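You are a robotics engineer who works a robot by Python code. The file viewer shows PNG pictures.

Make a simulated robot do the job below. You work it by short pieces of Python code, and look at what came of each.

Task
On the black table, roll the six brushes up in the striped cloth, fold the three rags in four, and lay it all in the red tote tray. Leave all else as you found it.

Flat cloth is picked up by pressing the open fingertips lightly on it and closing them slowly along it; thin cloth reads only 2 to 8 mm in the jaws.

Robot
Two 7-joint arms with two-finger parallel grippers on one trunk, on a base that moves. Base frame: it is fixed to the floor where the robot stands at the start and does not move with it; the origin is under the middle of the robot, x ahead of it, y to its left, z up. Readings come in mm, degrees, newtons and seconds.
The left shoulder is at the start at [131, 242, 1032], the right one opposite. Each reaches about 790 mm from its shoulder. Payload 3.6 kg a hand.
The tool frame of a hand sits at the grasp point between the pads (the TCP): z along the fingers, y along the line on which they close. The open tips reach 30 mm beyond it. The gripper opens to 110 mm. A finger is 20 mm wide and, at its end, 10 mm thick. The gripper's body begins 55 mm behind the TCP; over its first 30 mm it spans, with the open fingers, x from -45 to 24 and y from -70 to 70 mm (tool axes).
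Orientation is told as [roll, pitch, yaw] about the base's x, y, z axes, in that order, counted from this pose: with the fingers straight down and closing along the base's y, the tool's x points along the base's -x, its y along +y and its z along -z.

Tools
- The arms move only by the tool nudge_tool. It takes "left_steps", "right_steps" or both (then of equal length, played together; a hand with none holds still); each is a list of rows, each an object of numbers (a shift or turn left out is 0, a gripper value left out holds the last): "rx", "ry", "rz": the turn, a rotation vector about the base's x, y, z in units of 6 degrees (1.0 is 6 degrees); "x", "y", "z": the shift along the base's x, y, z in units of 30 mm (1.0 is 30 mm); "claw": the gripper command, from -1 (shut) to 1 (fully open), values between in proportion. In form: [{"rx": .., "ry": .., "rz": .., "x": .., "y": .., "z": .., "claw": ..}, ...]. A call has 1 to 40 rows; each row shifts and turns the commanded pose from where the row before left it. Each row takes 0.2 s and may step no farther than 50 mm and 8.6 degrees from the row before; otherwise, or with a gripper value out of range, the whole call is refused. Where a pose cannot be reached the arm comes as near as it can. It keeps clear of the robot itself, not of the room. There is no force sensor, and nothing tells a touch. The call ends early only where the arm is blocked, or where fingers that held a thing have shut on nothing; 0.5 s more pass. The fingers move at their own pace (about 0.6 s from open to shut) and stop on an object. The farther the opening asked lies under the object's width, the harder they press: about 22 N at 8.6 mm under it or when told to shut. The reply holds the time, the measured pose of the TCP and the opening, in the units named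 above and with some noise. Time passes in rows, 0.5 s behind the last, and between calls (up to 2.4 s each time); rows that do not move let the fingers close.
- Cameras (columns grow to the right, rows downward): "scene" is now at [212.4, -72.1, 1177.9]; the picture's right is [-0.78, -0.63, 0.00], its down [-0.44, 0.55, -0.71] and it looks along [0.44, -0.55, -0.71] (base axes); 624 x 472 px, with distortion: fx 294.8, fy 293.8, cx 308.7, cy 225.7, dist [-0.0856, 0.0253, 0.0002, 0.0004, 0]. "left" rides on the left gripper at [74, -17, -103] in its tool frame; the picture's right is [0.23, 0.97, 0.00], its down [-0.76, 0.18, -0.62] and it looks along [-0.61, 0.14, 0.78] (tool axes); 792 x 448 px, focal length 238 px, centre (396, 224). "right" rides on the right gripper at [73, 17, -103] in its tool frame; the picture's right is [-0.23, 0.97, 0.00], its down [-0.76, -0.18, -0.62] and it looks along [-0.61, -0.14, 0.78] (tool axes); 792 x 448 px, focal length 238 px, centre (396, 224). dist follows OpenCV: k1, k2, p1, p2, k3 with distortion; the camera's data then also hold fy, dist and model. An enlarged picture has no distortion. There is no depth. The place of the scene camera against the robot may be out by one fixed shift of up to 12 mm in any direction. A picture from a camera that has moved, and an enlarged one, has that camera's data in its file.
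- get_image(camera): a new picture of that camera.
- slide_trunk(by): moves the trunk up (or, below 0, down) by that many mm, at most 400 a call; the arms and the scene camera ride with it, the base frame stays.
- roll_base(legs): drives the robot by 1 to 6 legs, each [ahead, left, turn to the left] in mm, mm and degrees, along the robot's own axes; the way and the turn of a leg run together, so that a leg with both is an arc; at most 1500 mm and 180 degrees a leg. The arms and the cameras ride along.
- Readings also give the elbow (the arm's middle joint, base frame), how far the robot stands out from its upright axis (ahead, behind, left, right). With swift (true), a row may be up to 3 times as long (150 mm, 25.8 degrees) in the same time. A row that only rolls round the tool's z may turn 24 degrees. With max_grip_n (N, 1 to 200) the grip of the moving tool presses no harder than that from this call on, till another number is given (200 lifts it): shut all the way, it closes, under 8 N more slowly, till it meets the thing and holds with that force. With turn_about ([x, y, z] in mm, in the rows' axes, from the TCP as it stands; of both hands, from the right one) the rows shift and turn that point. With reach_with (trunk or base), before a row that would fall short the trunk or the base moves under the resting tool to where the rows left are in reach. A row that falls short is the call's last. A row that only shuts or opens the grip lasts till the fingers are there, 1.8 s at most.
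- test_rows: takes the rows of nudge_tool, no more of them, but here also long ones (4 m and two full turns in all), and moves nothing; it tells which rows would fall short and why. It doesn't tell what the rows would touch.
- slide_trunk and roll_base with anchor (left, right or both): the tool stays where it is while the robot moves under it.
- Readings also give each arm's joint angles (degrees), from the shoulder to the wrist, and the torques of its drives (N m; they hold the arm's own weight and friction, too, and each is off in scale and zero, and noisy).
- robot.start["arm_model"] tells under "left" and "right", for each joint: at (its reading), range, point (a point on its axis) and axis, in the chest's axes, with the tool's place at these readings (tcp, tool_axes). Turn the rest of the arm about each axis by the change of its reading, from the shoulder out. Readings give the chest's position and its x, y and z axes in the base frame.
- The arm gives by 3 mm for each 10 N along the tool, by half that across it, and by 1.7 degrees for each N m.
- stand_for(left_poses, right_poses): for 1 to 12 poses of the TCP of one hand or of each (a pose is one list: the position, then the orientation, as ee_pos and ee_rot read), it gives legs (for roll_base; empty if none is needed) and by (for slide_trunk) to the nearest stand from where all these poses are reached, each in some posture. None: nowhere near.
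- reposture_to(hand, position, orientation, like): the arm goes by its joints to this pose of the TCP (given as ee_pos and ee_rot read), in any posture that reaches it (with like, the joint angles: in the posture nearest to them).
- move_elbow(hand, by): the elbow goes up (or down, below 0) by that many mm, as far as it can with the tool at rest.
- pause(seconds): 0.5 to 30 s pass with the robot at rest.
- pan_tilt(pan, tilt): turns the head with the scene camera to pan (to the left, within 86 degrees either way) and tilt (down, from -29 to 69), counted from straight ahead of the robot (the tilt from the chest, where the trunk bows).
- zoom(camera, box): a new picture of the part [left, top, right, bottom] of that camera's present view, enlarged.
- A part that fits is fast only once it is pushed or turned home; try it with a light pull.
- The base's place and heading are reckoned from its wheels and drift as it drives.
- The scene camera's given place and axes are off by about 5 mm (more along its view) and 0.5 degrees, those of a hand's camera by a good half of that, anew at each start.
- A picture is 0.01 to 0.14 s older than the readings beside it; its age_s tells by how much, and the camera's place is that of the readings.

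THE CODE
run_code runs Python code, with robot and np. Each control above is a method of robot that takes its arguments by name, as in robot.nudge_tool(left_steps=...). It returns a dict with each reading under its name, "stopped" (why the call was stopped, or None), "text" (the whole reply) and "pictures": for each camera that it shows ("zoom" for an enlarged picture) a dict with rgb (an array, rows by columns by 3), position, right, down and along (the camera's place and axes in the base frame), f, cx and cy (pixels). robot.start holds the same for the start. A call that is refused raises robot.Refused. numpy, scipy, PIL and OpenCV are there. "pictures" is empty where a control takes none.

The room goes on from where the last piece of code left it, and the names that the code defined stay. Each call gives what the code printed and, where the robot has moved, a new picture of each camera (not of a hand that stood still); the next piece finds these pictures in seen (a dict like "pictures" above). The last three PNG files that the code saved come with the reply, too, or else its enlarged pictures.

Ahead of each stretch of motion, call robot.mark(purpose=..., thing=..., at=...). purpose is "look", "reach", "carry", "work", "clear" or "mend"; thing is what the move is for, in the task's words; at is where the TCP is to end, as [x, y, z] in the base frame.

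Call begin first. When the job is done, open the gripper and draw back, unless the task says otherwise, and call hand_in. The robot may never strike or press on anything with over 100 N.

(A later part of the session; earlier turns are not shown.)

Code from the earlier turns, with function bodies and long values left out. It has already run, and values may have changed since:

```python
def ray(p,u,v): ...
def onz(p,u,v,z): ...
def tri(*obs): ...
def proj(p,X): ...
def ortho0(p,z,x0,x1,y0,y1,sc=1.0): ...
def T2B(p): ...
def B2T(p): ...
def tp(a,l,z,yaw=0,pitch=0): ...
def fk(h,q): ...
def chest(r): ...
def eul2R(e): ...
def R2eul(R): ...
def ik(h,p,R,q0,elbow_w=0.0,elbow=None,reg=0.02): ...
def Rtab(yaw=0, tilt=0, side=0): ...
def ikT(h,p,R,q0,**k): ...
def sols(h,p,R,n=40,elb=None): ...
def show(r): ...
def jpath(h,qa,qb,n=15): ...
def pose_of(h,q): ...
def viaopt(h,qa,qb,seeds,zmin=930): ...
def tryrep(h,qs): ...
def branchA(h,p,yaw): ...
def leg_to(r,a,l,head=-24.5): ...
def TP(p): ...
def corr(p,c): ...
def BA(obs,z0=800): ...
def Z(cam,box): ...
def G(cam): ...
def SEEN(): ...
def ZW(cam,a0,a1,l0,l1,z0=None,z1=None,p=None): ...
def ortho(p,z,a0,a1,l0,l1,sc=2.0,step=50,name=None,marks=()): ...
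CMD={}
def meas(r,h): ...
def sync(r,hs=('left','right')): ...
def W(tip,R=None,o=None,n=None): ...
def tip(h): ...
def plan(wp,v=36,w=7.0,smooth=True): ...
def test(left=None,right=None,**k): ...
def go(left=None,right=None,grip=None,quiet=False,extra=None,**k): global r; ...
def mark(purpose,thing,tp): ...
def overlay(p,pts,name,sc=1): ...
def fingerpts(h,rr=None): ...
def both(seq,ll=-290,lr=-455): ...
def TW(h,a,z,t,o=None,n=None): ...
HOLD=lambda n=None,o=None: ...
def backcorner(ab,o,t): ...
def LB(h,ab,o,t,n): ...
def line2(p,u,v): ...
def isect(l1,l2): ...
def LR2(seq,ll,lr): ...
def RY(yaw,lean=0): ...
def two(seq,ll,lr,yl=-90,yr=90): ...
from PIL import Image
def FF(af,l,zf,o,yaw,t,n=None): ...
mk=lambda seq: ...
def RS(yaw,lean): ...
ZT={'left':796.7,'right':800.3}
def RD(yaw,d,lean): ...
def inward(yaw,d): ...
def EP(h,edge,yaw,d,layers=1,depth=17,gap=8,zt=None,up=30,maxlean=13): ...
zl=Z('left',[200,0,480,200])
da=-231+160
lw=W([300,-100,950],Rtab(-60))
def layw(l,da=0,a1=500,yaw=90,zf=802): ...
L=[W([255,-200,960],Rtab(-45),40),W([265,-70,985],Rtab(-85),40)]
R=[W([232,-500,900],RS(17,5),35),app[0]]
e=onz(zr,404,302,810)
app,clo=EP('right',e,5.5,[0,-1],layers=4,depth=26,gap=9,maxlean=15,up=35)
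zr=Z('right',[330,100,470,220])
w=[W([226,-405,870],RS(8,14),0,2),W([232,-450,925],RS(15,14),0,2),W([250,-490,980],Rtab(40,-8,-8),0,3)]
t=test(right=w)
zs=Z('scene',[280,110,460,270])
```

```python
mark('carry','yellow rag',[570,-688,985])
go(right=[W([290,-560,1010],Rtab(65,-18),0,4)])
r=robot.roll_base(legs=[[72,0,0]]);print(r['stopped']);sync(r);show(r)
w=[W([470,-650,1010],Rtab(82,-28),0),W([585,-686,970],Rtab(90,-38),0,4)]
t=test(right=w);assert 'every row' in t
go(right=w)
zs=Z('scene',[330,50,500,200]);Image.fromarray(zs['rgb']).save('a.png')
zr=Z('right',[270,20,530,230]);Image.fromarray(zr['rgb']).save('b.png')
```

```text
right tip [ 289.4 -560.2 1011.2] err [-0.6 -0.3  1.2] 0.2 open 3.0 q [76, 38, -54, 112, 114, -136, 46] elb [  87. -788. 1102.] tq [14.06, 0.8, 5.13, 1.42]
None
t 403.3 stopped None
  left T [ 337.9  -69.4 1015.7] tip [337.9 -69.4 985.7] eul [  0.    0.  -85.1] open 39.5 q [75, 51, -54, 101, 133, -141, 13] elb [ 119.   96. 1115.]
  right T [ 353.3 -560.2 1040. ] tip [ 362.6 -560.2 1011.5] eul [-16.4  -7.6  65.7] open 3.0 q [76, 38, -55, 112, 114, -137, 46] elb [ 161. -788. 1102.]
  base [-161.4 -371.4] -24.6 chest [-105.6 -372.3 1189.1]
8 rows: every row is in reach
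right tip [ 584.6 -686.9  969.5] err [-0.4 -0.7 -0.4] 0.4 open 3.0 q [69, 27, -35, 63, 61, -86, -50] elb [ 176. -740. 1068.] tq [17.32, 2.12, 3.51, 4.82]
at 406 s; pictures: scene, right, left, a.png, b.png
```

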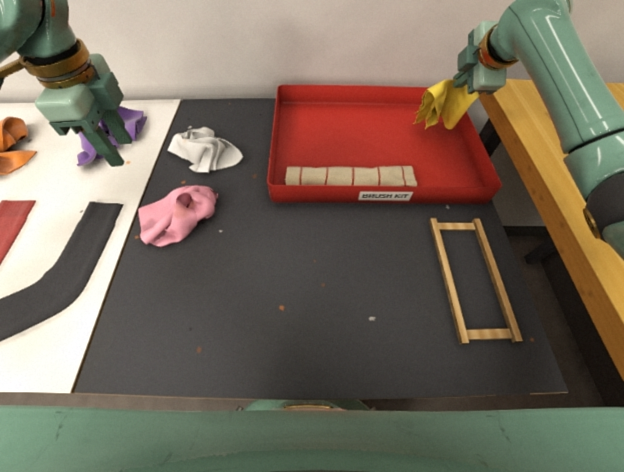

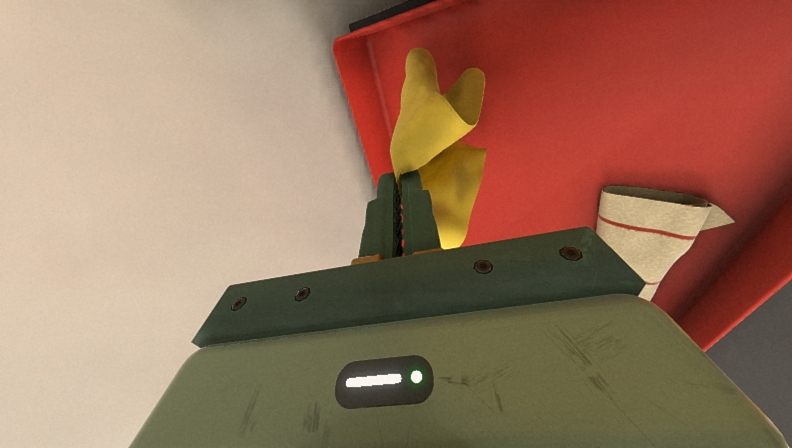

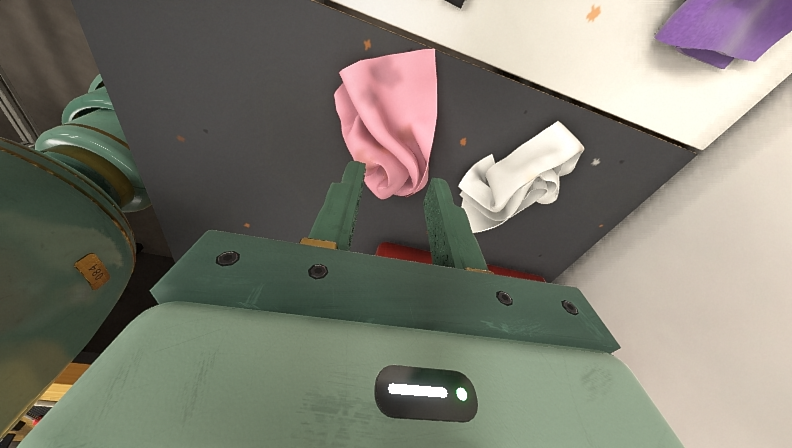

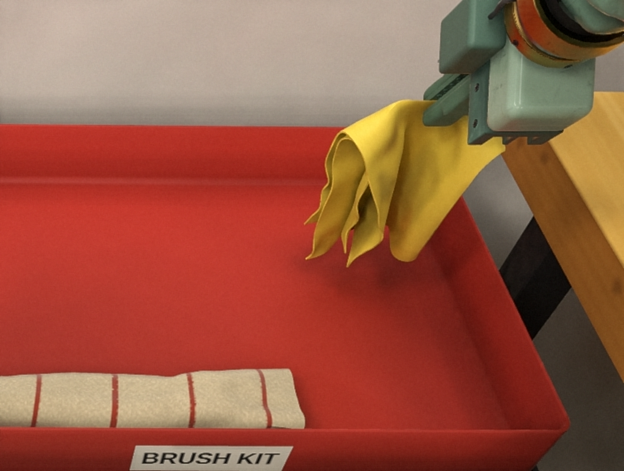

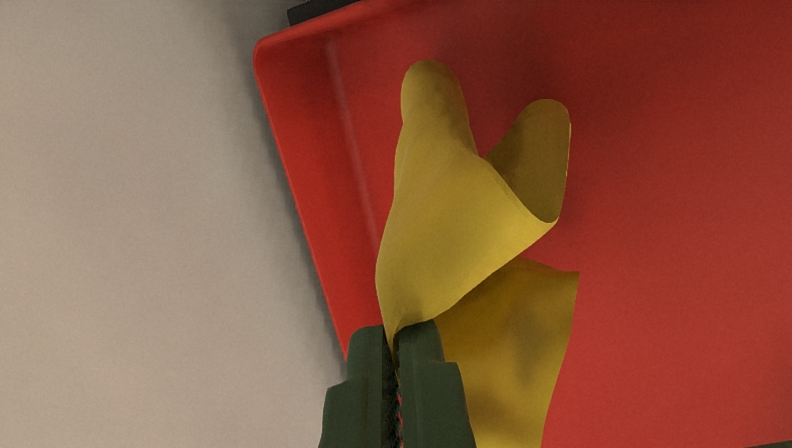

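```python
print('near tube',tri((zs,403,261),(zr,548,102)))
print('corner',tri((zs,348,267),(zr,578,272)))
print('fold end R',tri((zs,503,148),(zr,548,222)))
for z in (840,850,860,870): print(z,'far tube',onz(zr,428,62,z),'corner2',onz(zs,306,259,z),onz(zs,305,224,z))
zl2=Z('left',[420,190,620,330]);Image.fromarray(zl2['rgb']).save('a.png')
```

```text
near tube (array([ 600.9, -723.7,  820.9]), [2.5, 2.5])
corner (array([ 574.7, -661.4,  841.9]), [8.0, 8.0])
fold end R (array([ 541.1, -721. ,  961.1]), [0.6, 0.6])
840 far tube [ 648.3 -747.1  840. ] corner2 [ 576.  -631.7  840. ] [ 620.6 -639.4  840. ]
850 far tube [ 641.4 -747.7  850. ] corner2 [ 563.6 -626.2  850. ] [ 607.3 -633.7  850. ]
860 far tube [ 634.6 -748.2  860. ] corner2 [ 551.3 -620.7  860. ] [ 594.1 -628.   860. ]
870 far tube [ 627.7 -748.8  870. ] corner2 [ 539.  -615.2  870. ] [ 580.8 -622.4  870. ]
at 408 s; pictures: a.png
```

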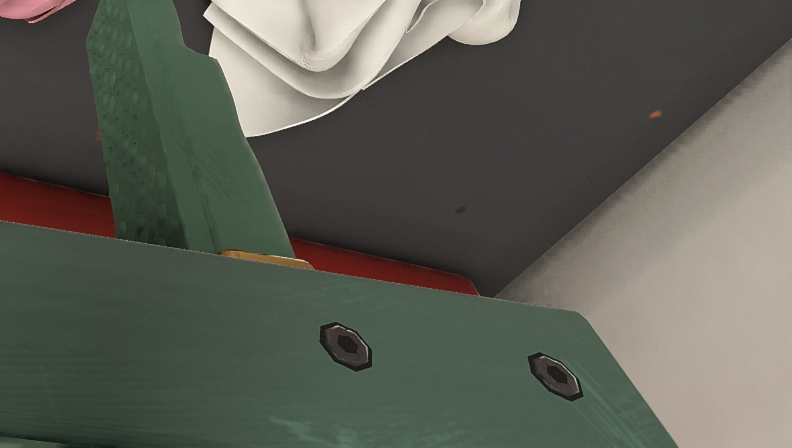

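```python
w=[W([620,-684,955],Rtab(90,-42),0,2),W([612,-684,930],Rtab(90,-42),0,1),W([575,-684,914],Rtab(90,-40),0,2),W([535,-684,898],Rtab(90,-36),0,2)]
t=test(right=w);assert 'every row' in t
mark('carry','yellow rag',[500,-684,816])
go(right=w)
zs=Z('scene',[350,70,510,210]);Image.fromarray(zs['rgb']).save('a.png')
zr=Z('right',[270,0,560,240]);Image.fromarray(zr['rgb']).save('b.png')
```

```text
7 rows: every row is in reach
right tip [ 535.3 -683.9  897.7] err [ 0.2  0.2 -0.4] 0.3 open 3.0 q [56, 32, -35, 77, 59, -84, -44] elb [ 133. -766. 1021.] tq [15.84, 2.55, 4.17, 4.39]
at 410 s; pictures: scene, right, a.png, b.png
```

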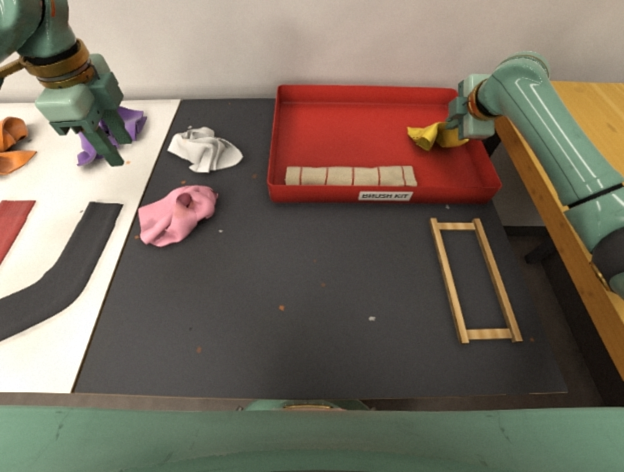

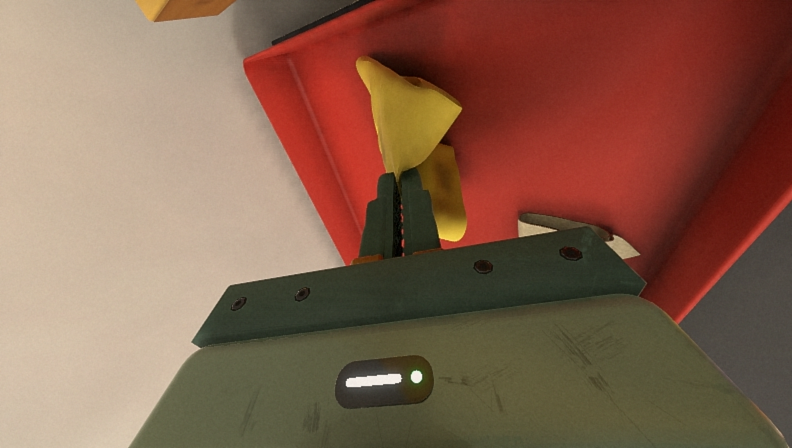

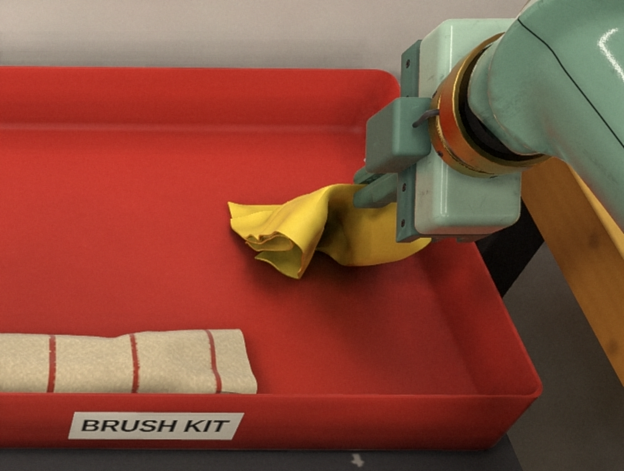

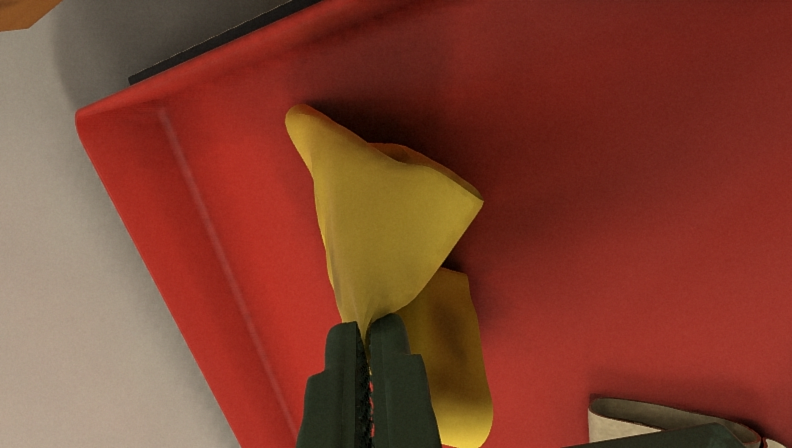

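```python
zs=Z('scene',[398,112,458,157]);Image.fromarray(zs['rgb']).save('a.png')
```

```text
at 410 s; pictures: a.png
```

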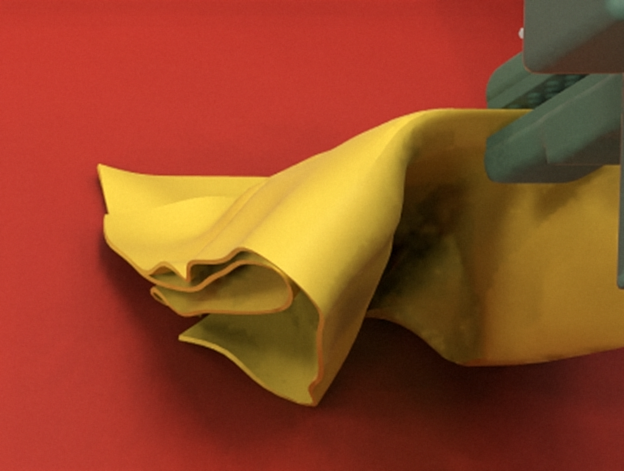

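```python
r=robot.move_elbow(hand='right',by=30);sync(r,['right']);show(r)
w=[W([508,-686,872],Rtab(90,-28),0,2),W([494,-688,845],Rtab(90,-20),0,2)]
t=test(right=w);assert 'every row' in t
go(right=w)
zs=Z('scene',[390,100,500,190]);Image.fromarray(zs['rgb']).save('a.png')
zr=Z('right',[270,0,560,240]);Image.fromarray(zr['rgb']).save('b.png')
```

```text
t 411.0 stopped None
  left T [ 338.4  -69.5 1015.4] tip [338.4 -69.5 985.4] eul [  0.    0.  -85.1] open 39.5 q [75, 51, -54, 101, 133, -141, 13] elb [ 119.   96. 1115.]
  right T [ 517.5 -684.3  921.9] tip [ 535.2 -684.4  897.7] eul [-36.2   0.2  89.9] open 3.0 q [62, 38, -49, 76, 64, -78, -39] elb [ 136. -787. 1049.]
  base [-161.4 -371.4] -24.6 chest [-105.  -372.5 1189.1]
4 rows: every row is in reach
right tip [ 494.  -687.3  844.7] err [ 0.1  0.6 -0.3] 0.5 open 3.0 q [63, 35, -51, 69, 77, -90, -40] elb [ 143. -777. 1047.] tq [15.87, 2.33, 4.3, 3.26]
at 412 s; pictures: scene, right, a.png, b.png
```

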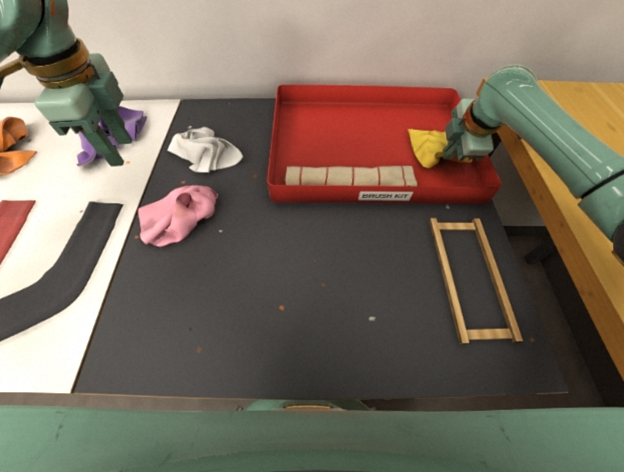

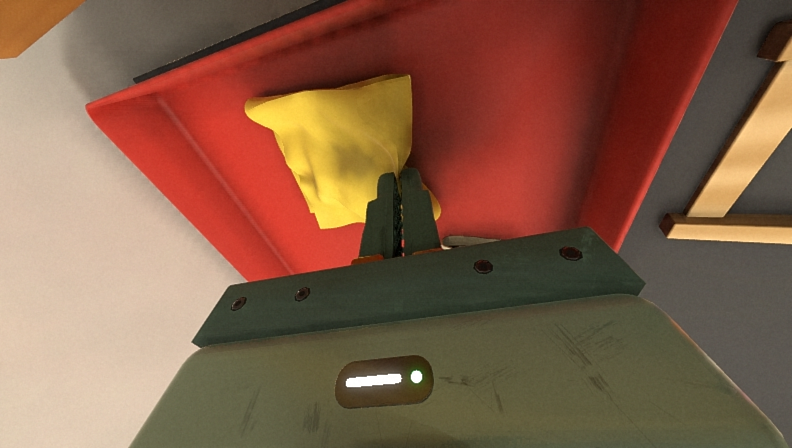

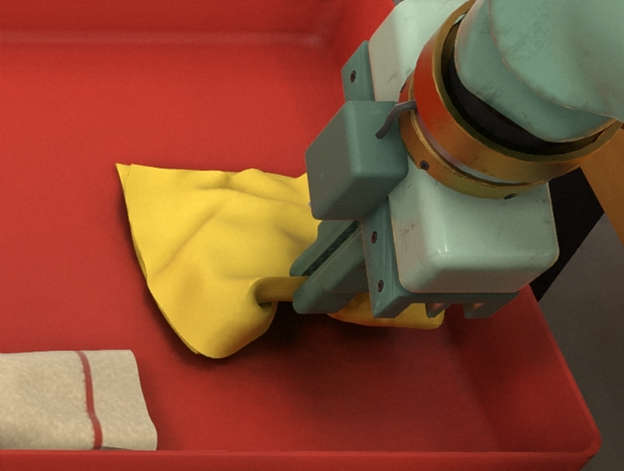

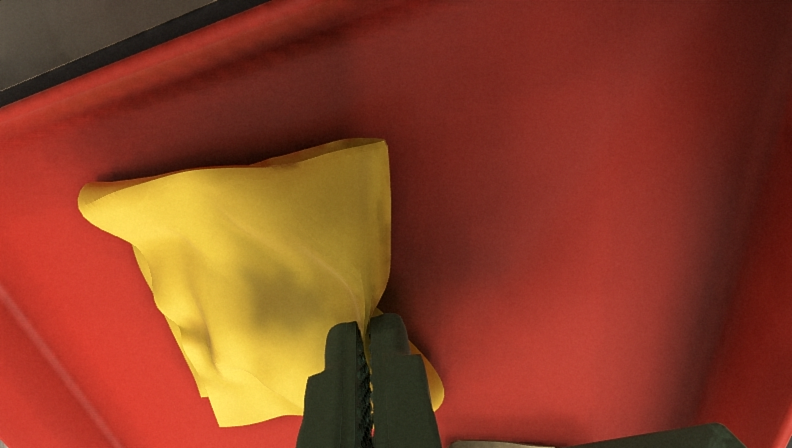

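```python
ps=G('scene');print(onz(ps,500,125,925),onz(ps,560,235,925))
w=[W([486,-686,818],Rtab(90,-16),0,2)]
go(right=w)
CMD['right'][2]=3
mark('clear','yellow rag',[470,-660,930])
go(right=[W([476,-686,822],Rtab(90,-12),32,4),W([472,-680,880],Rtab(90,-8),None,2),W([430,-600,960],Rtab(88,-5),None,3)])
zs=Z('scene',[380,100,500,195]);Image.fromarray(zs['rgb']).save('a.png')
zr=Z('right',[200,0,480,200]);Image.fromarray(zr['rgb']).save('b.png')
```

```text
[ 494.7 -769.1  925. ] [ 226.2 -774.3  925. ]
right tip [ 486.5 -685.1  817.8] err [ 0.5  0.7 -0.2] 0.4 open 3.0 q [62, 33, -51, 64, 78, -90, -42] elb [ 147. -765. 1041.] tq [15.36, 2.81, 4.12, 3.7]
right tip [ 429.9 -599.6  960.3] err [-0.1  0.5  0.3] 0.2 open 31.9 q [80, 33, -60, 80, 112, -128, -2] elb [ 181. -761. 1111.] tq [15.94, 0.58, 5.21, 2.17]
at 416 s; pictures: scene, right, a.png, b.png
```

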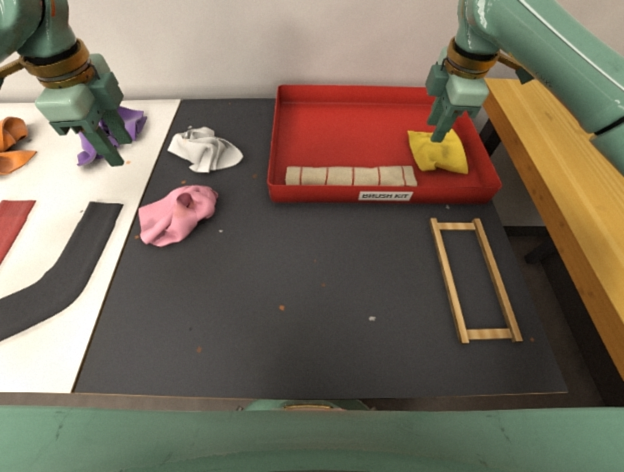

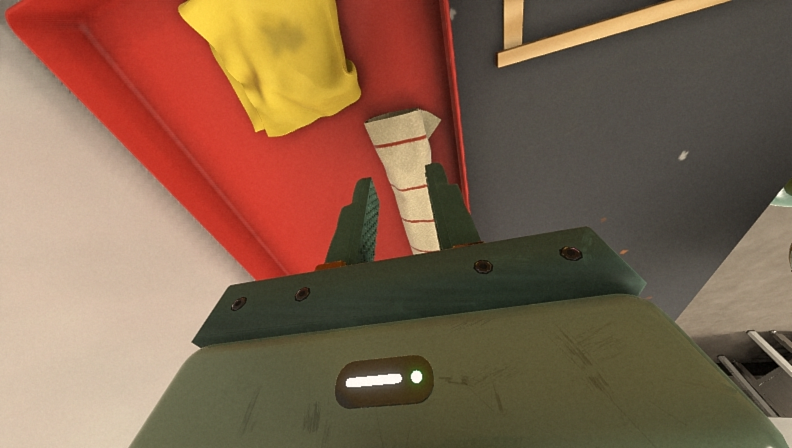

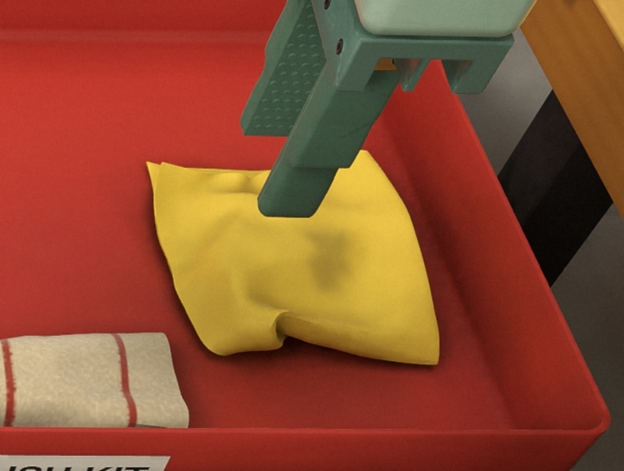

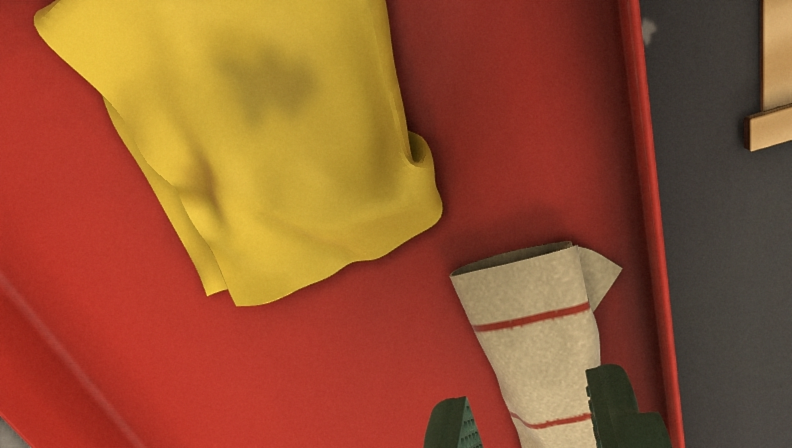

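```python
zr=Z('right',[160,0,400,150])
ortho(zr,810,440,660,-790,-570,sc=3.5,name='a.png')
zs1=Z('scene',[400,120,480,180]);Image.fromarray(zs1['rgb']).save('b.png')
zl=Z('left',[300,30,480,210]);Image.fromarray(zl['rgb']).save('c.png')
pr=G('right');print(tri((ps,484,76),(G('scene'),484,76)) if False else '')
```

```text
at 416 s; pictures: a.png, b.png, c.png
```

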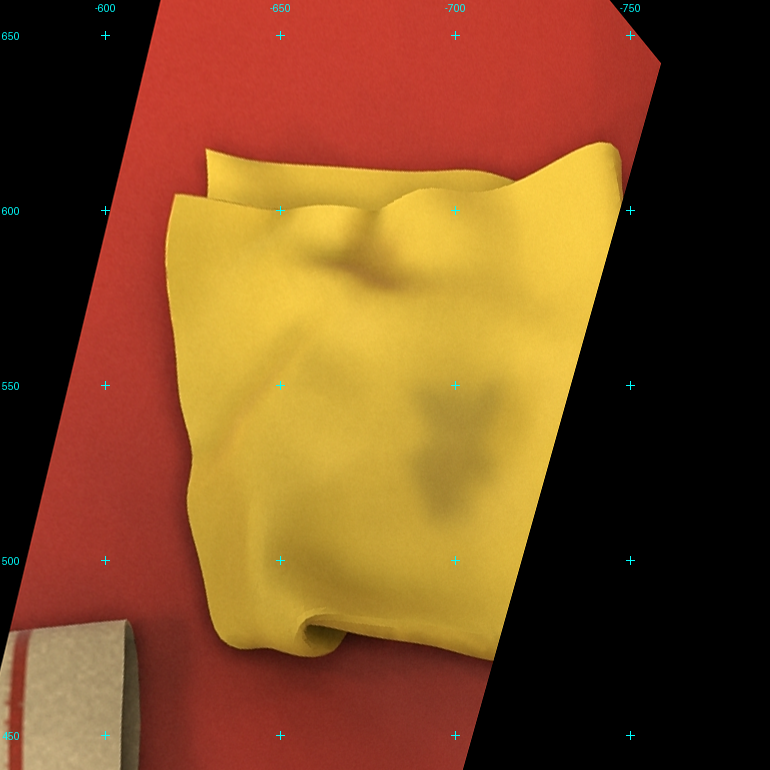

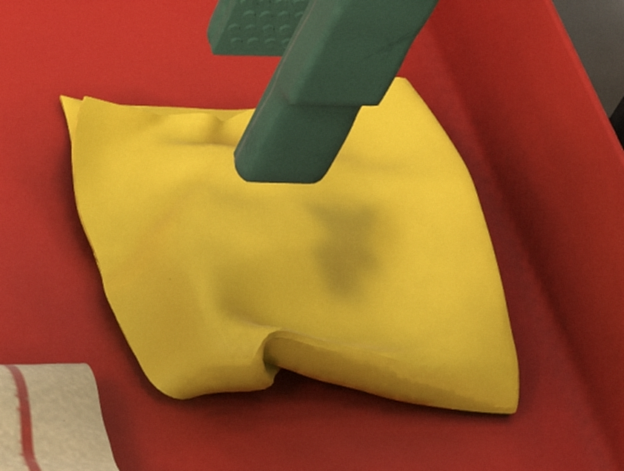

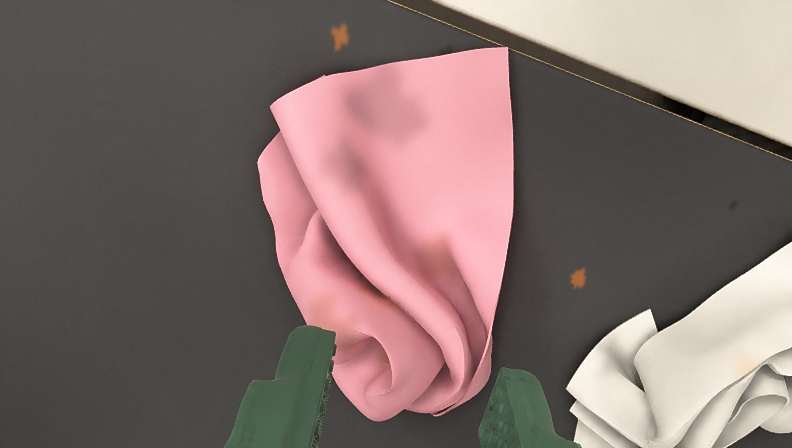

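```python
def uv(p,P): return proj(p,np.array(P,float))
u=uv(zr,[484,-660,810]);print('kink',tri((zs1,272,333),(zr,u[0],u[1])))
u=uv(zr,[604,-620,810]);print('top corner',tri((zs1,84,97),(zr,u[0],u[1])))
u=uv(zr,[617,-629,810]);print('inner corner',tri((zs1,61,96),(zr,u[0],u[1])))
zp=Z('scene',[120,165,240,255]);Image.fromarray(zp['rgb']).save('a.png')
ortho(zl,799,230,470,-200,40,sc=3.5,name='b.png')
```

```text
kink (array([ 478.7, -661.1,  827.4]), [0.4, 0.4])
top corner (array([ 591.9, -623.5,  825.1]), [1.3, 1.3])
inner corner (array([ 622.9, -628.3,  800.2]), [1.4, 1.4])
at 416 s; pictures: a.png, b.png
```

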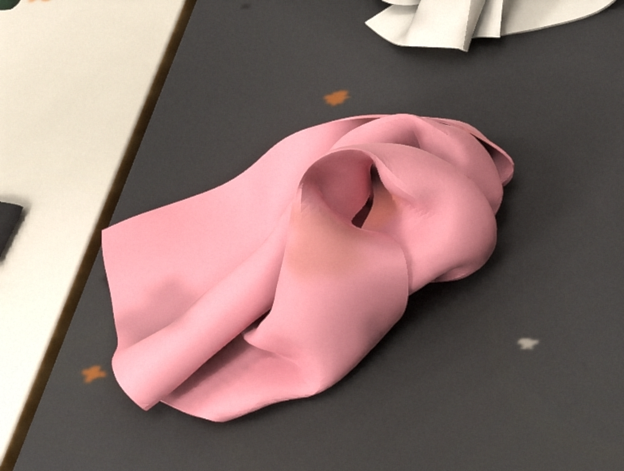

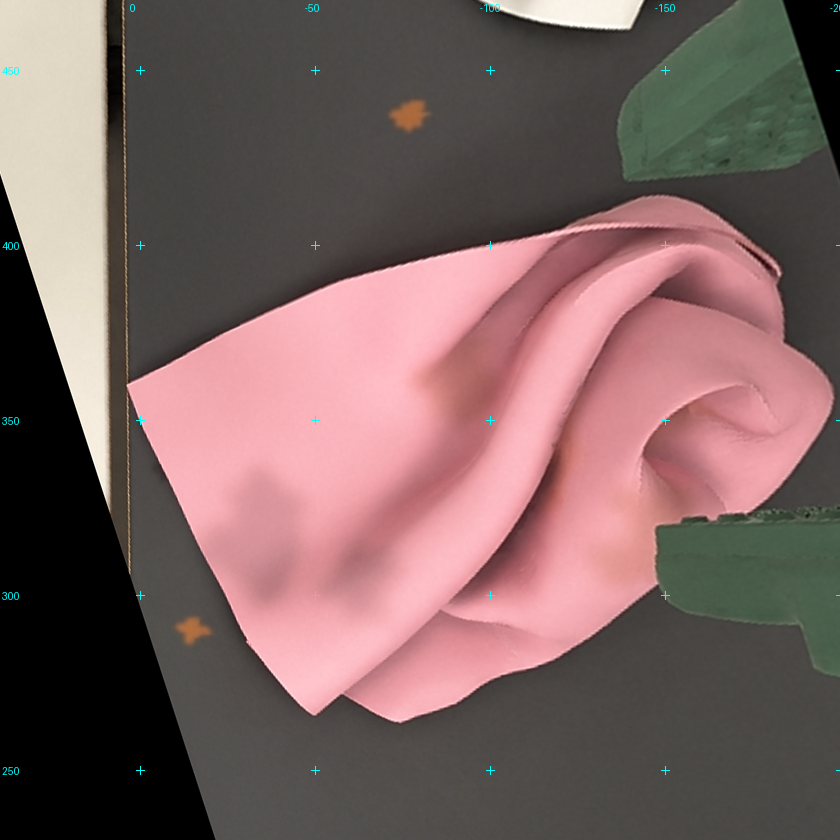

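```python
print('A',tri((zp,103,230),(zl,508,48)))
print('speck',tri((zp,94,374),(zl,340,37)))
pl=G('left');ps=G('scene')
print('sock corner',tri((ps,123,204),(pl,462,7)))
print('fold',tri((zp,146,409),(zl,271,106)))
app,clo=EP('left',[367,-11],-63.4,[-1,0],layers=1,depth=18,gap=8)
for w in app+clo[-2:]: print(np.round(w['tip'],1))
rw=W([300,-560,1000],Rtab(90))
for P,R in (([260,-270,1190],Rtab(-90,0,-20)),([260,-270,1190],Rtab(-90,-20,-20)),([260,-250,1170],Rtab(-90,0,0))):
    w=[app[-1],W([340,-90,950],Rtab(-70)),W(P,R)]
    test(left=w,right=[rw]*3)
print(Rtab(-90,0,-20)[:,2])
for ln in (45,60,75,90):
    print(ln,end=' ');test(right=[rw,W([260,-400,950],Rtab(90,0,ln)),W([260,-330,940],Rtab(90,0,ln))])
```

```text
A (array([360.3,   3.9, 799.1]), [0.4, 0.4])
speck (array([289.7, -14.8, 797. ]), [0.7, 0.7])
sock corner (array([371.5,  43.1, 801.5]), [0.6, 0.6])
fold (array([267.5, -47.8, 807.7]), [0.3, 0.3])
[362.5 -13.2 826.9]
[362.5 -13.2 804.9]
[362.5 -13.2 796.9]
[350.9 -19.1 797.5]
[350.9 -19.1 800.5]
25 rows: every row is in reach
25 rows: every row is in reach
24 rows: every row is in reach
[ 0.  -0.3 -0.9]
45 13 rows: every row is in reach
60 15 rows: every row is in reach
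75 17 rows: every row is in reach
90 19 rows: every row is in reach
at 416 s; pictures: scene
```

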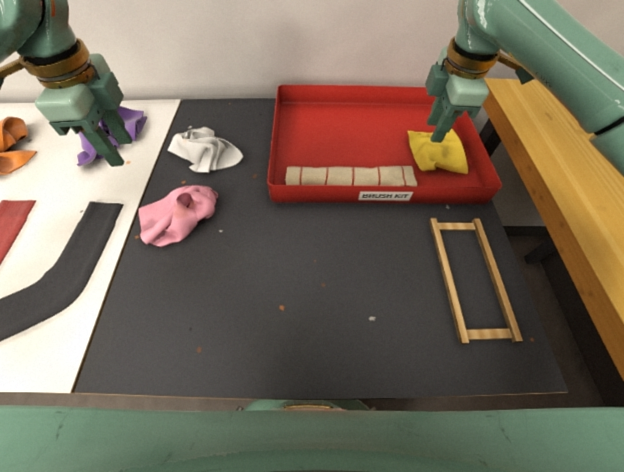

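```python
mark('reach','pink rag',app[-1]['tip'])
go(left=[W([358,-25,880],app[0]['R'],28)]+app)
zl=Z('left',[320,100,480,220]);Image.fromarray(zl['rgb']).save('a.png')
```

```text
left tip [363.3 -13.3 798.2] err [ 0.8 -0.1  1.3] 0.3 open 27.7 q [51, 43, -43, 78, 96, -115, -5] elb [  93.   69. 1023.] tq [10.85, 5.09, 5.09, 3.29]
at 418 s; pictures: scene, left, a.png
```

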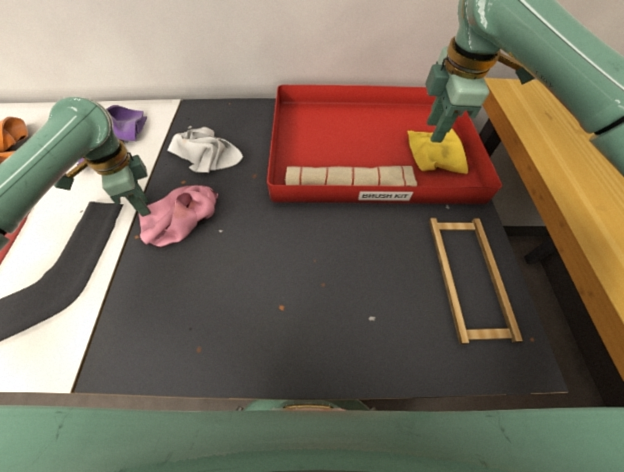

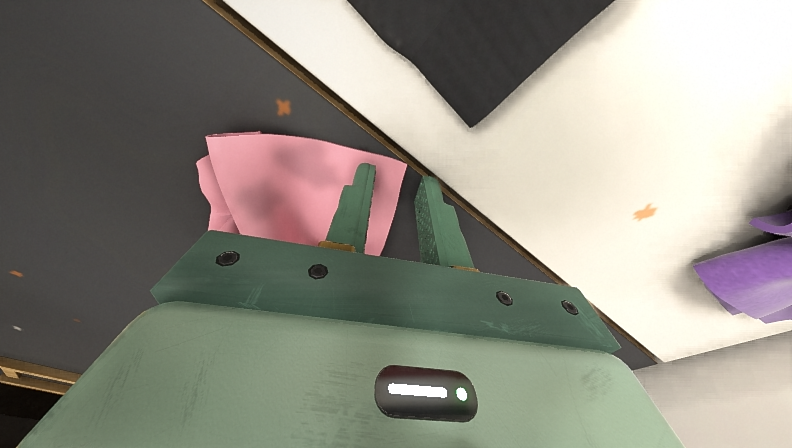

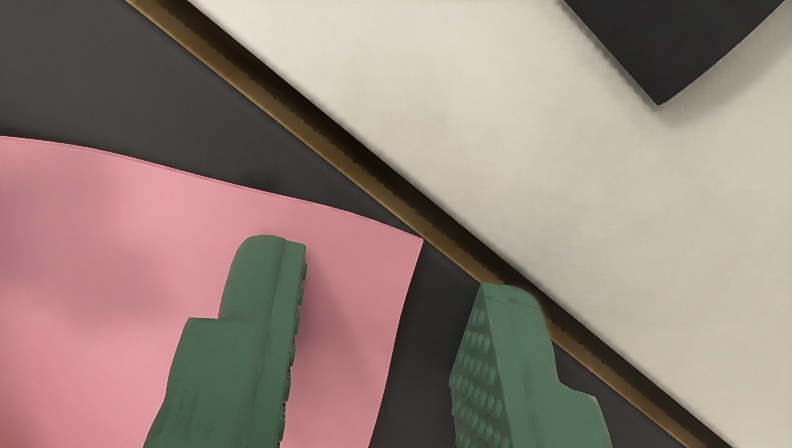

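```python
go(left=clo,smooth=False)
zl=Z('left',[340,120,460,215]);Image.fromarray(zl['rgb']).save('b.png')
assert r['left_opening']>1.0
mark('work','pink rag',[250,-250,1185])
go(left=[W([345,-50,870],Rtab(-70,0,-5),0),W([310,-130,1020],Rtab(-80,0,-12),0),W([250,-250,1185],Rtab(-90,0,-20),0)],
   right=[W([400,-590,970],Rtab(90,0,10)),W([330,-560,975],Rtab(90,0,35)),W([250,-500,960],Rtab(90,0,60),50)])
r=robot.pause(seconds=1.0)
ps=G('scene');pr=G('right');pl=G('left')
Image.fromarray(pr['rgb']).save('a.png');Image.fromarray(ps['rgb']).save('c.png')
```

```text
left tip [351.7 -19.7 798.9] err [ 0.6 -0.6 -1.6] 0.3 open 0.0 q [53, 42, -44, 74, 104, -120, -4] elb [ 100.   64. 1027.] tq [12.94, 5.21, 5.12, 3.53]
Traceback (most recent call last):
  File "code158", line 3, in <module>
    assert r['left_opening']>1.0
           ^^^^^^^^^^^^^^^^^^^^^
AssertionError
at 420 s; pictures: scene, left, b.png
```

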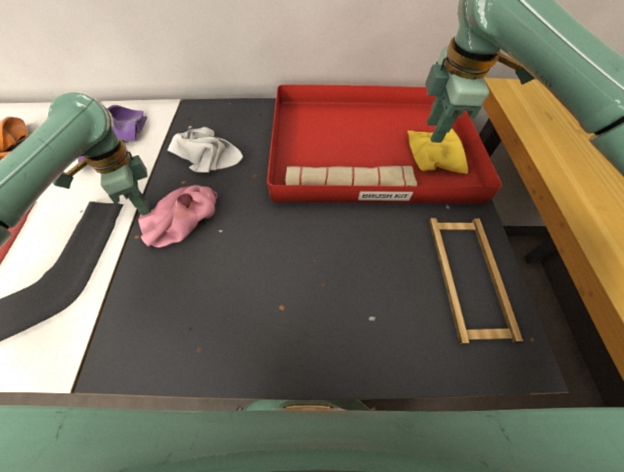

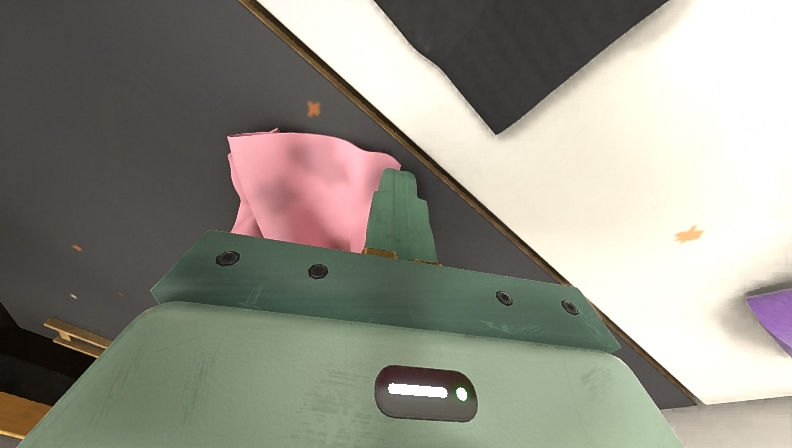

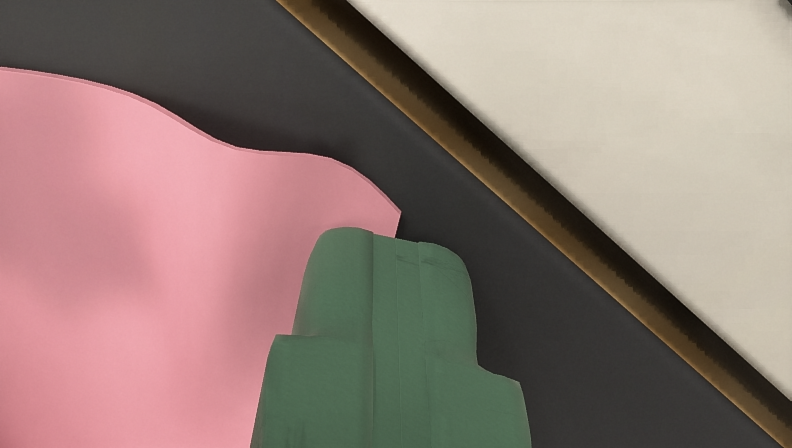

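```python
mark('mend','pink rag',[345,-22,815])
go(left=[W([346,-22,818],Rtab(-63.4,0),36,3)])
zl=Z('left',[300,90,480,220]);Image.fromarray(zl['rgb']).save('a.png')
zp=Z('scene',[120,185,200,245]);Image.fromarray(zp['rgb']).save('b.png')
ortho(zl,799,280,400,-80,40,sc=6,step=20,name='c.png')
```

```text
left tip [346.6 -22.7 818.2] err [ 0.5 -0.7  0.2] 0.2 open 36.1 q [49, 48, -44, 89, 98, -116, 2] elb [  77.   86. 1030.] tq [11.73, 5.31, 6.4, 2.94]
at 421 s; pictures: scene, left, a.png, b.png, c.png
```

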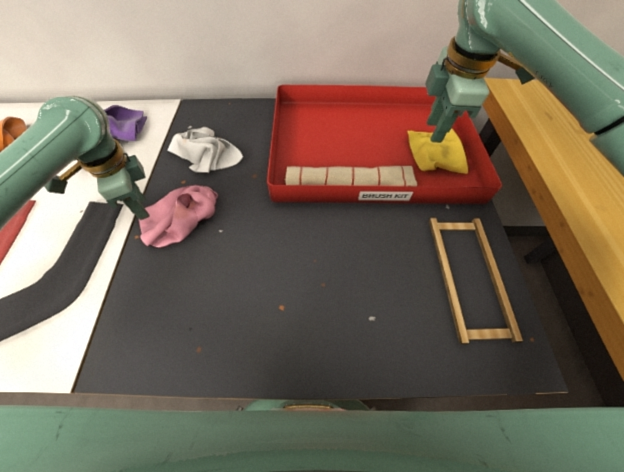

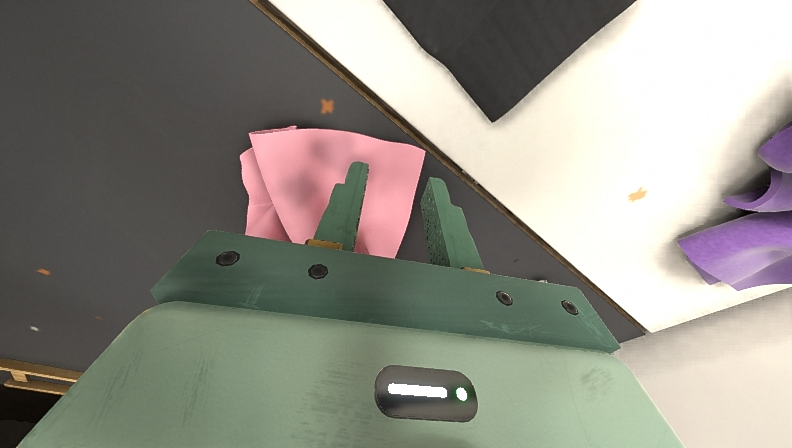

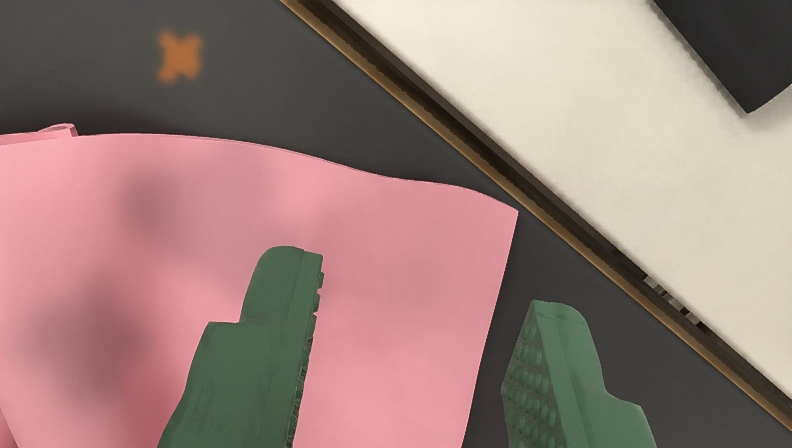

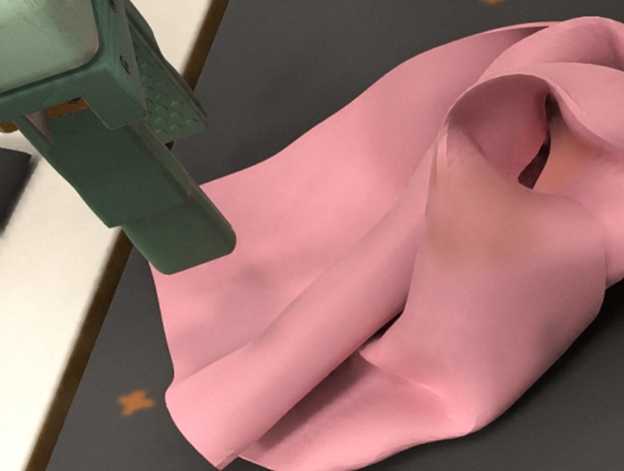

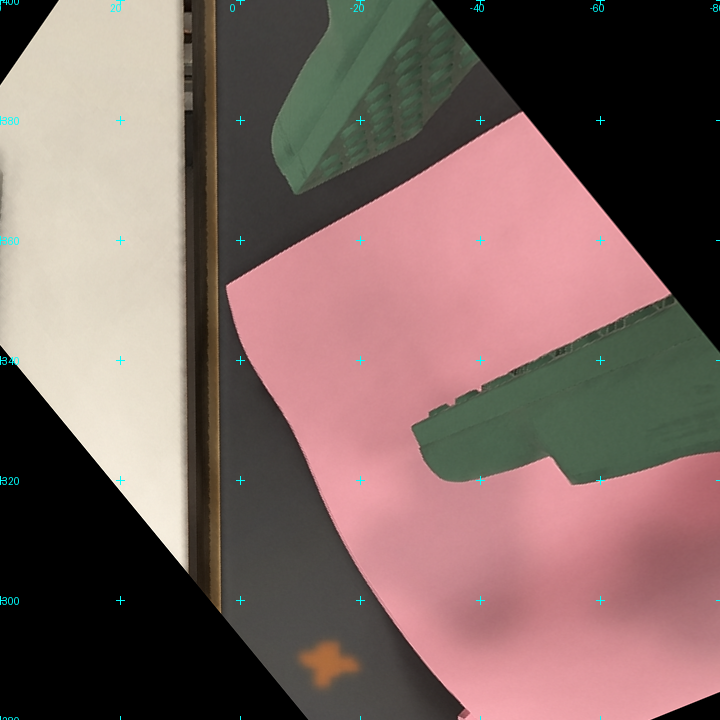

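```python
def EP1(h,edge,yaw,d,depth=26,gap=7,lean=1.8,press=3.0,up=30,layers=1):
    d=inward(yaw,d);o0=depth+gap;zi=ZT[h]+2.3*layers-press
    s,c=np.sin(np.radians(lean)),np.cos(np.radians(lean));R=RD(yaw,d,lean)
    def P(o,n=None,dz=0):
        inner=np.array([edge[0],edge[1],zi+dz])+depth*d
        return W(inner-(o/2)*(d*c+np.array([0,0,s])),R,o,n)
    app=[P(o0,None,up),P(o0,1,9),P(o0,2)]
    k=int(np.ceil(o0/3.8));clo=[P(o,1) for o in np.linspace(o0,0,k+1)[1:]]+[P(0,1),P(0,2,5)]
    return app,clo
app,clo=EP1('left',[360.5,-11.5],-60,[-1,0],depth=25)
mark('reach','pink rag',app[-1]['tip'])
go(left=app[1:]);go(left=clo,smooth=False)
zl=Z('left',[340,120,460,215]);Image.fromarray(zl['rgb']).save('b.png')
```

```text
left tip [353.4 -16.1 798.3] err [ 0.7 -0.1  2.8] 0.1 open 31.9 q [49, 45, -43, 82, 96, -114, 0] elb [  84.   77. 1024.] tq [9.24, 3.76, 3.9, 1.93]
left tip [339.2 -24.8 800.3] err [ 0.2 -0.8 -0.7] 0.3 open 2.3 q [48, 47, -44, 88, 97, -114, 4] elb [  75.   85. 1024.] tq [12.19, 5.74, 6.01, 3.24]
at 424 s; pictures: scene, left, b.png
```

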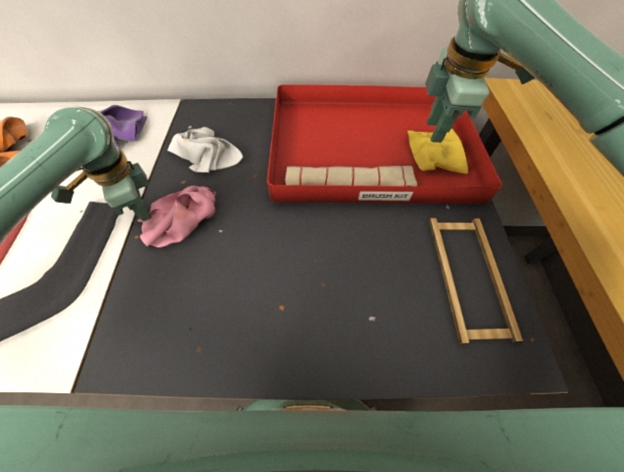

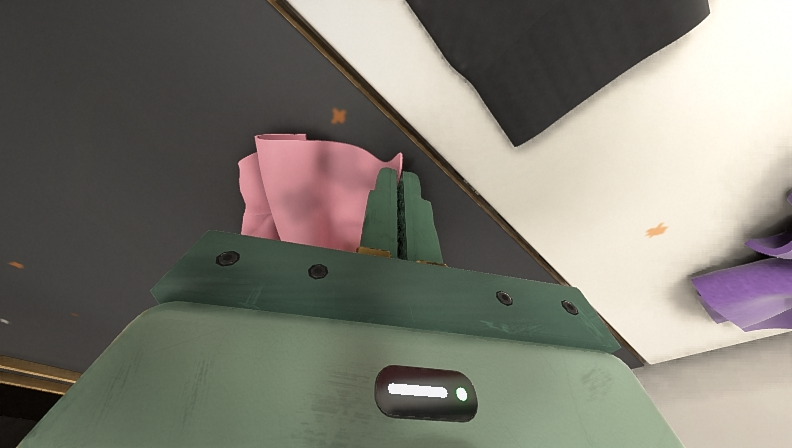

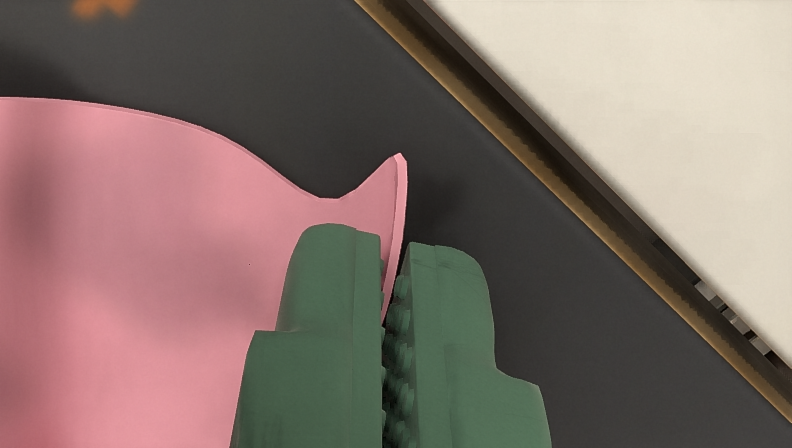

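```python
mark('work','pink rag',[250,-250,1185])
L=[W([335,-55,870],Rtab(-68,0,-5),0),W([305,-135,1020],Rtab(-80,0,-12),0),W([250,-250,1185],Rtab(-90,0,-20),0)]
R=[W([400,-590,970],Rtab(90,0,10)),W([330,-540,975],Rtab(90,0,35)),W([250,-450,960],Rtab(90,0,60),50)]
t=test(left=L,right=R);assert 'every row' in t
go(left=L,right=R)
r=robot.pause(seconds=1.0)
ps=G('scene');pr=G('right');pl=G('left')
Image.fromarray(pr['rgb']).save('a.png');Image.fromarray(ps['rgb']).save('c.png')
```

```text
14 rows: every row is in reach
STOPPED clock: 428.5
left_ee_pos: [595.2, -290.7, 1194.0]
left_ee_rot: [-0.3, -18.8, -113.3]
left_opening: 2.3
left_joint angles: [100.8, 41.2, -55.9, 109.9, 158.9, -131.5, 35.2]
left_joint torques: [11.8, -0.13, 6.13, -1.15, 0.03, 0.26, -0.06]
left_elbow: [627.0, 6.0, 1212.9]
right_ee_pos: [488.5, -531.2, 981.6]
right_ee_rot: [-0.4, -56.6, 65.8]
right_opening: 49.8
right_joint angles: [38.8, 46.4, -33.7, 117.8, 119.8, -80.1, -22.0]
right_joint torques: [9.85, 3.32, 4.66, 3.13, 0.55, 0.39, 0.0]
right_elbow: [156.0, -753.3, 1002.0]
left joints allow a turn about the tool's z of: [210.0, -180.0]
right joints allow a turn about the tool's z of: [210.0, -190.0]
trunk travel left (down, up): [-302.0, 462.0]
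robot x, y, heading: [153.0, -248.9, -24.6]
stands out: [470.0, 290.0, 500.0, 540.0]
chest position: [204.3, -273.2, 1188.2]
chest axes: [[0.9002, -0.4101, -0.1466], [0.4146, 0.91, 0.0], [0.1334, -0.0608, 0.9892]]
head pan, tilt: [0.0, 57.9]
stopped in row 14 (right hand): the arm was blocked; the commanded pose is now the measured one
t 428.5 stopped stopped in row 14 (right hand): the arm was blocked; the commanded pose is now the measured one
  left T [ 258.2 -226.  1194. ] tip [ 258.2 -235.7 1165.6] eul [ -0.3 -18.8 -88.8] open 2.3 q [101, 41, -56, 110, 159, -132, 35] elb [ 164.   57. 1213.]
  right T [ 260.8 -489.1  981.6] tip [ 260.9 -464.   965.1] eul [ -0.4 -56.6  90.3] open 49.8 q [39, 46, -34, 118, 120, -80, -22] elb [  50. -829. 1002.]
  base [-161.6 -371.3] -24.6 chest [-104.8 -372.2 1188.2]
Traceback (most recent call last):
  File "code161", line 5, in <module>
    go(left=L,right=R)
    ~~^^^^^^^^^^^^^^^^
  File "code19", line 67, in go
    print('STOPPED',r['text']);sync(r,list(wp));show(r);raise RuntimeError('stopped')
                                                        ^^^^^^^^^^^^^^^^^^^^^^^^^^^^^
RuntimeError: stopped
at 429 s; pictures: scene, right, left
```

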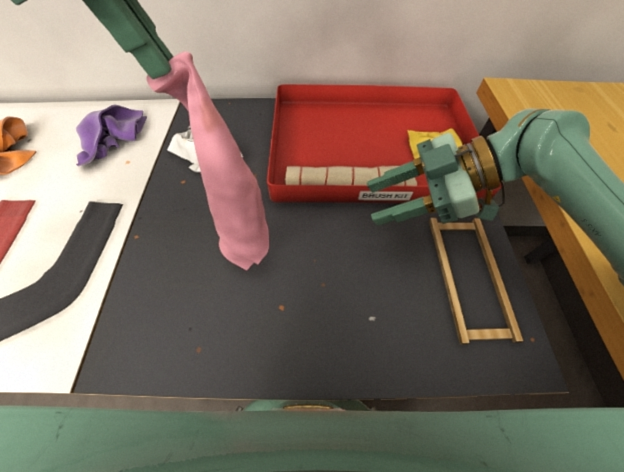

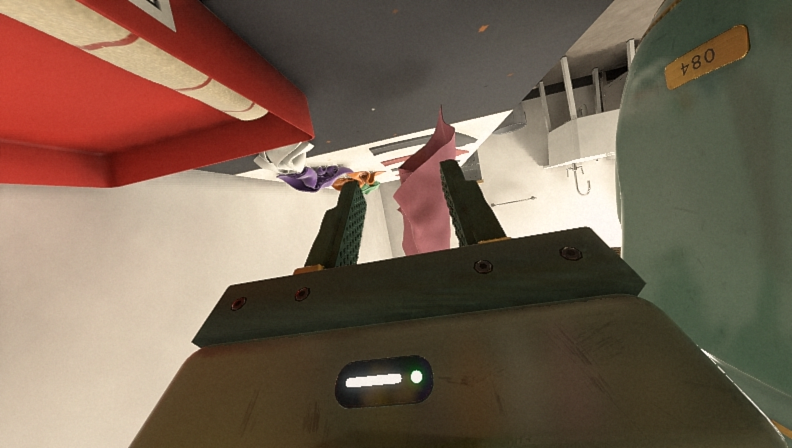

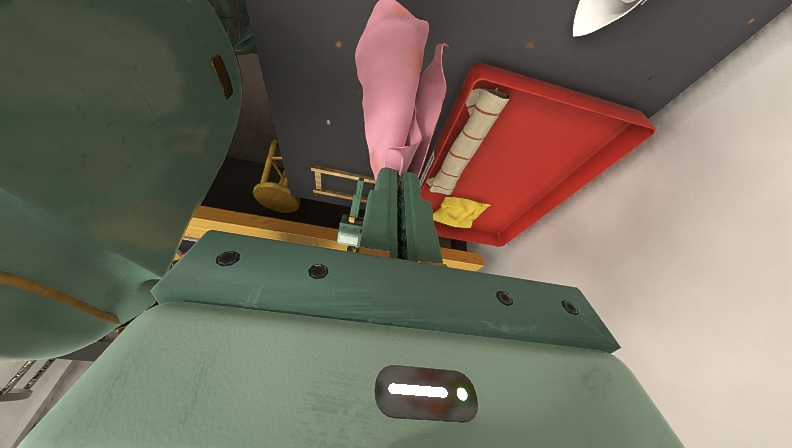

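```python
mark('mend','right elbow clear of the counter',[261,-464,965])
r=robot.move_elbow(hand='right',by=70);sync(r,['right']);show(r)
CMD['left'][2]=0
zs=Z('scene',[130,40,330,290]);Image.fromarray(zs['rgb']).save('a.png')
zr=Z('right',[340,90,520,270]);Image.fromarray(zr['rgb']).save('b.png')
zl=Z('left',[310,0,500,200]);Image.fromarray(zl['rgb']).save('c.png')
```

```text
t 429.6 stopped None
  left T [ 258.3 -225.8 1193.9] tip [ 258.4 -235.5 1165.5] eul [ -0.3 -18.8 -88.7] open 2.3 q [101, 41, -56, 110, 159, -132, 35] elb [ 164.   57. 1213.]
  right T [ 261.3 -489.   981.6] tip [ 261.5 -464.   965. ] eul [ -0.7 -56.5  90.4] open 49.8 q [57, 57, -59, 118, 124, -60, -33] elb [  67. -863. 1073.]
  base [-161.4 -371.4] -24.6 chest [-104.8 -372.1 1189.2]
at 430 s; pictures: scene, a.png, b.png, c.png
```

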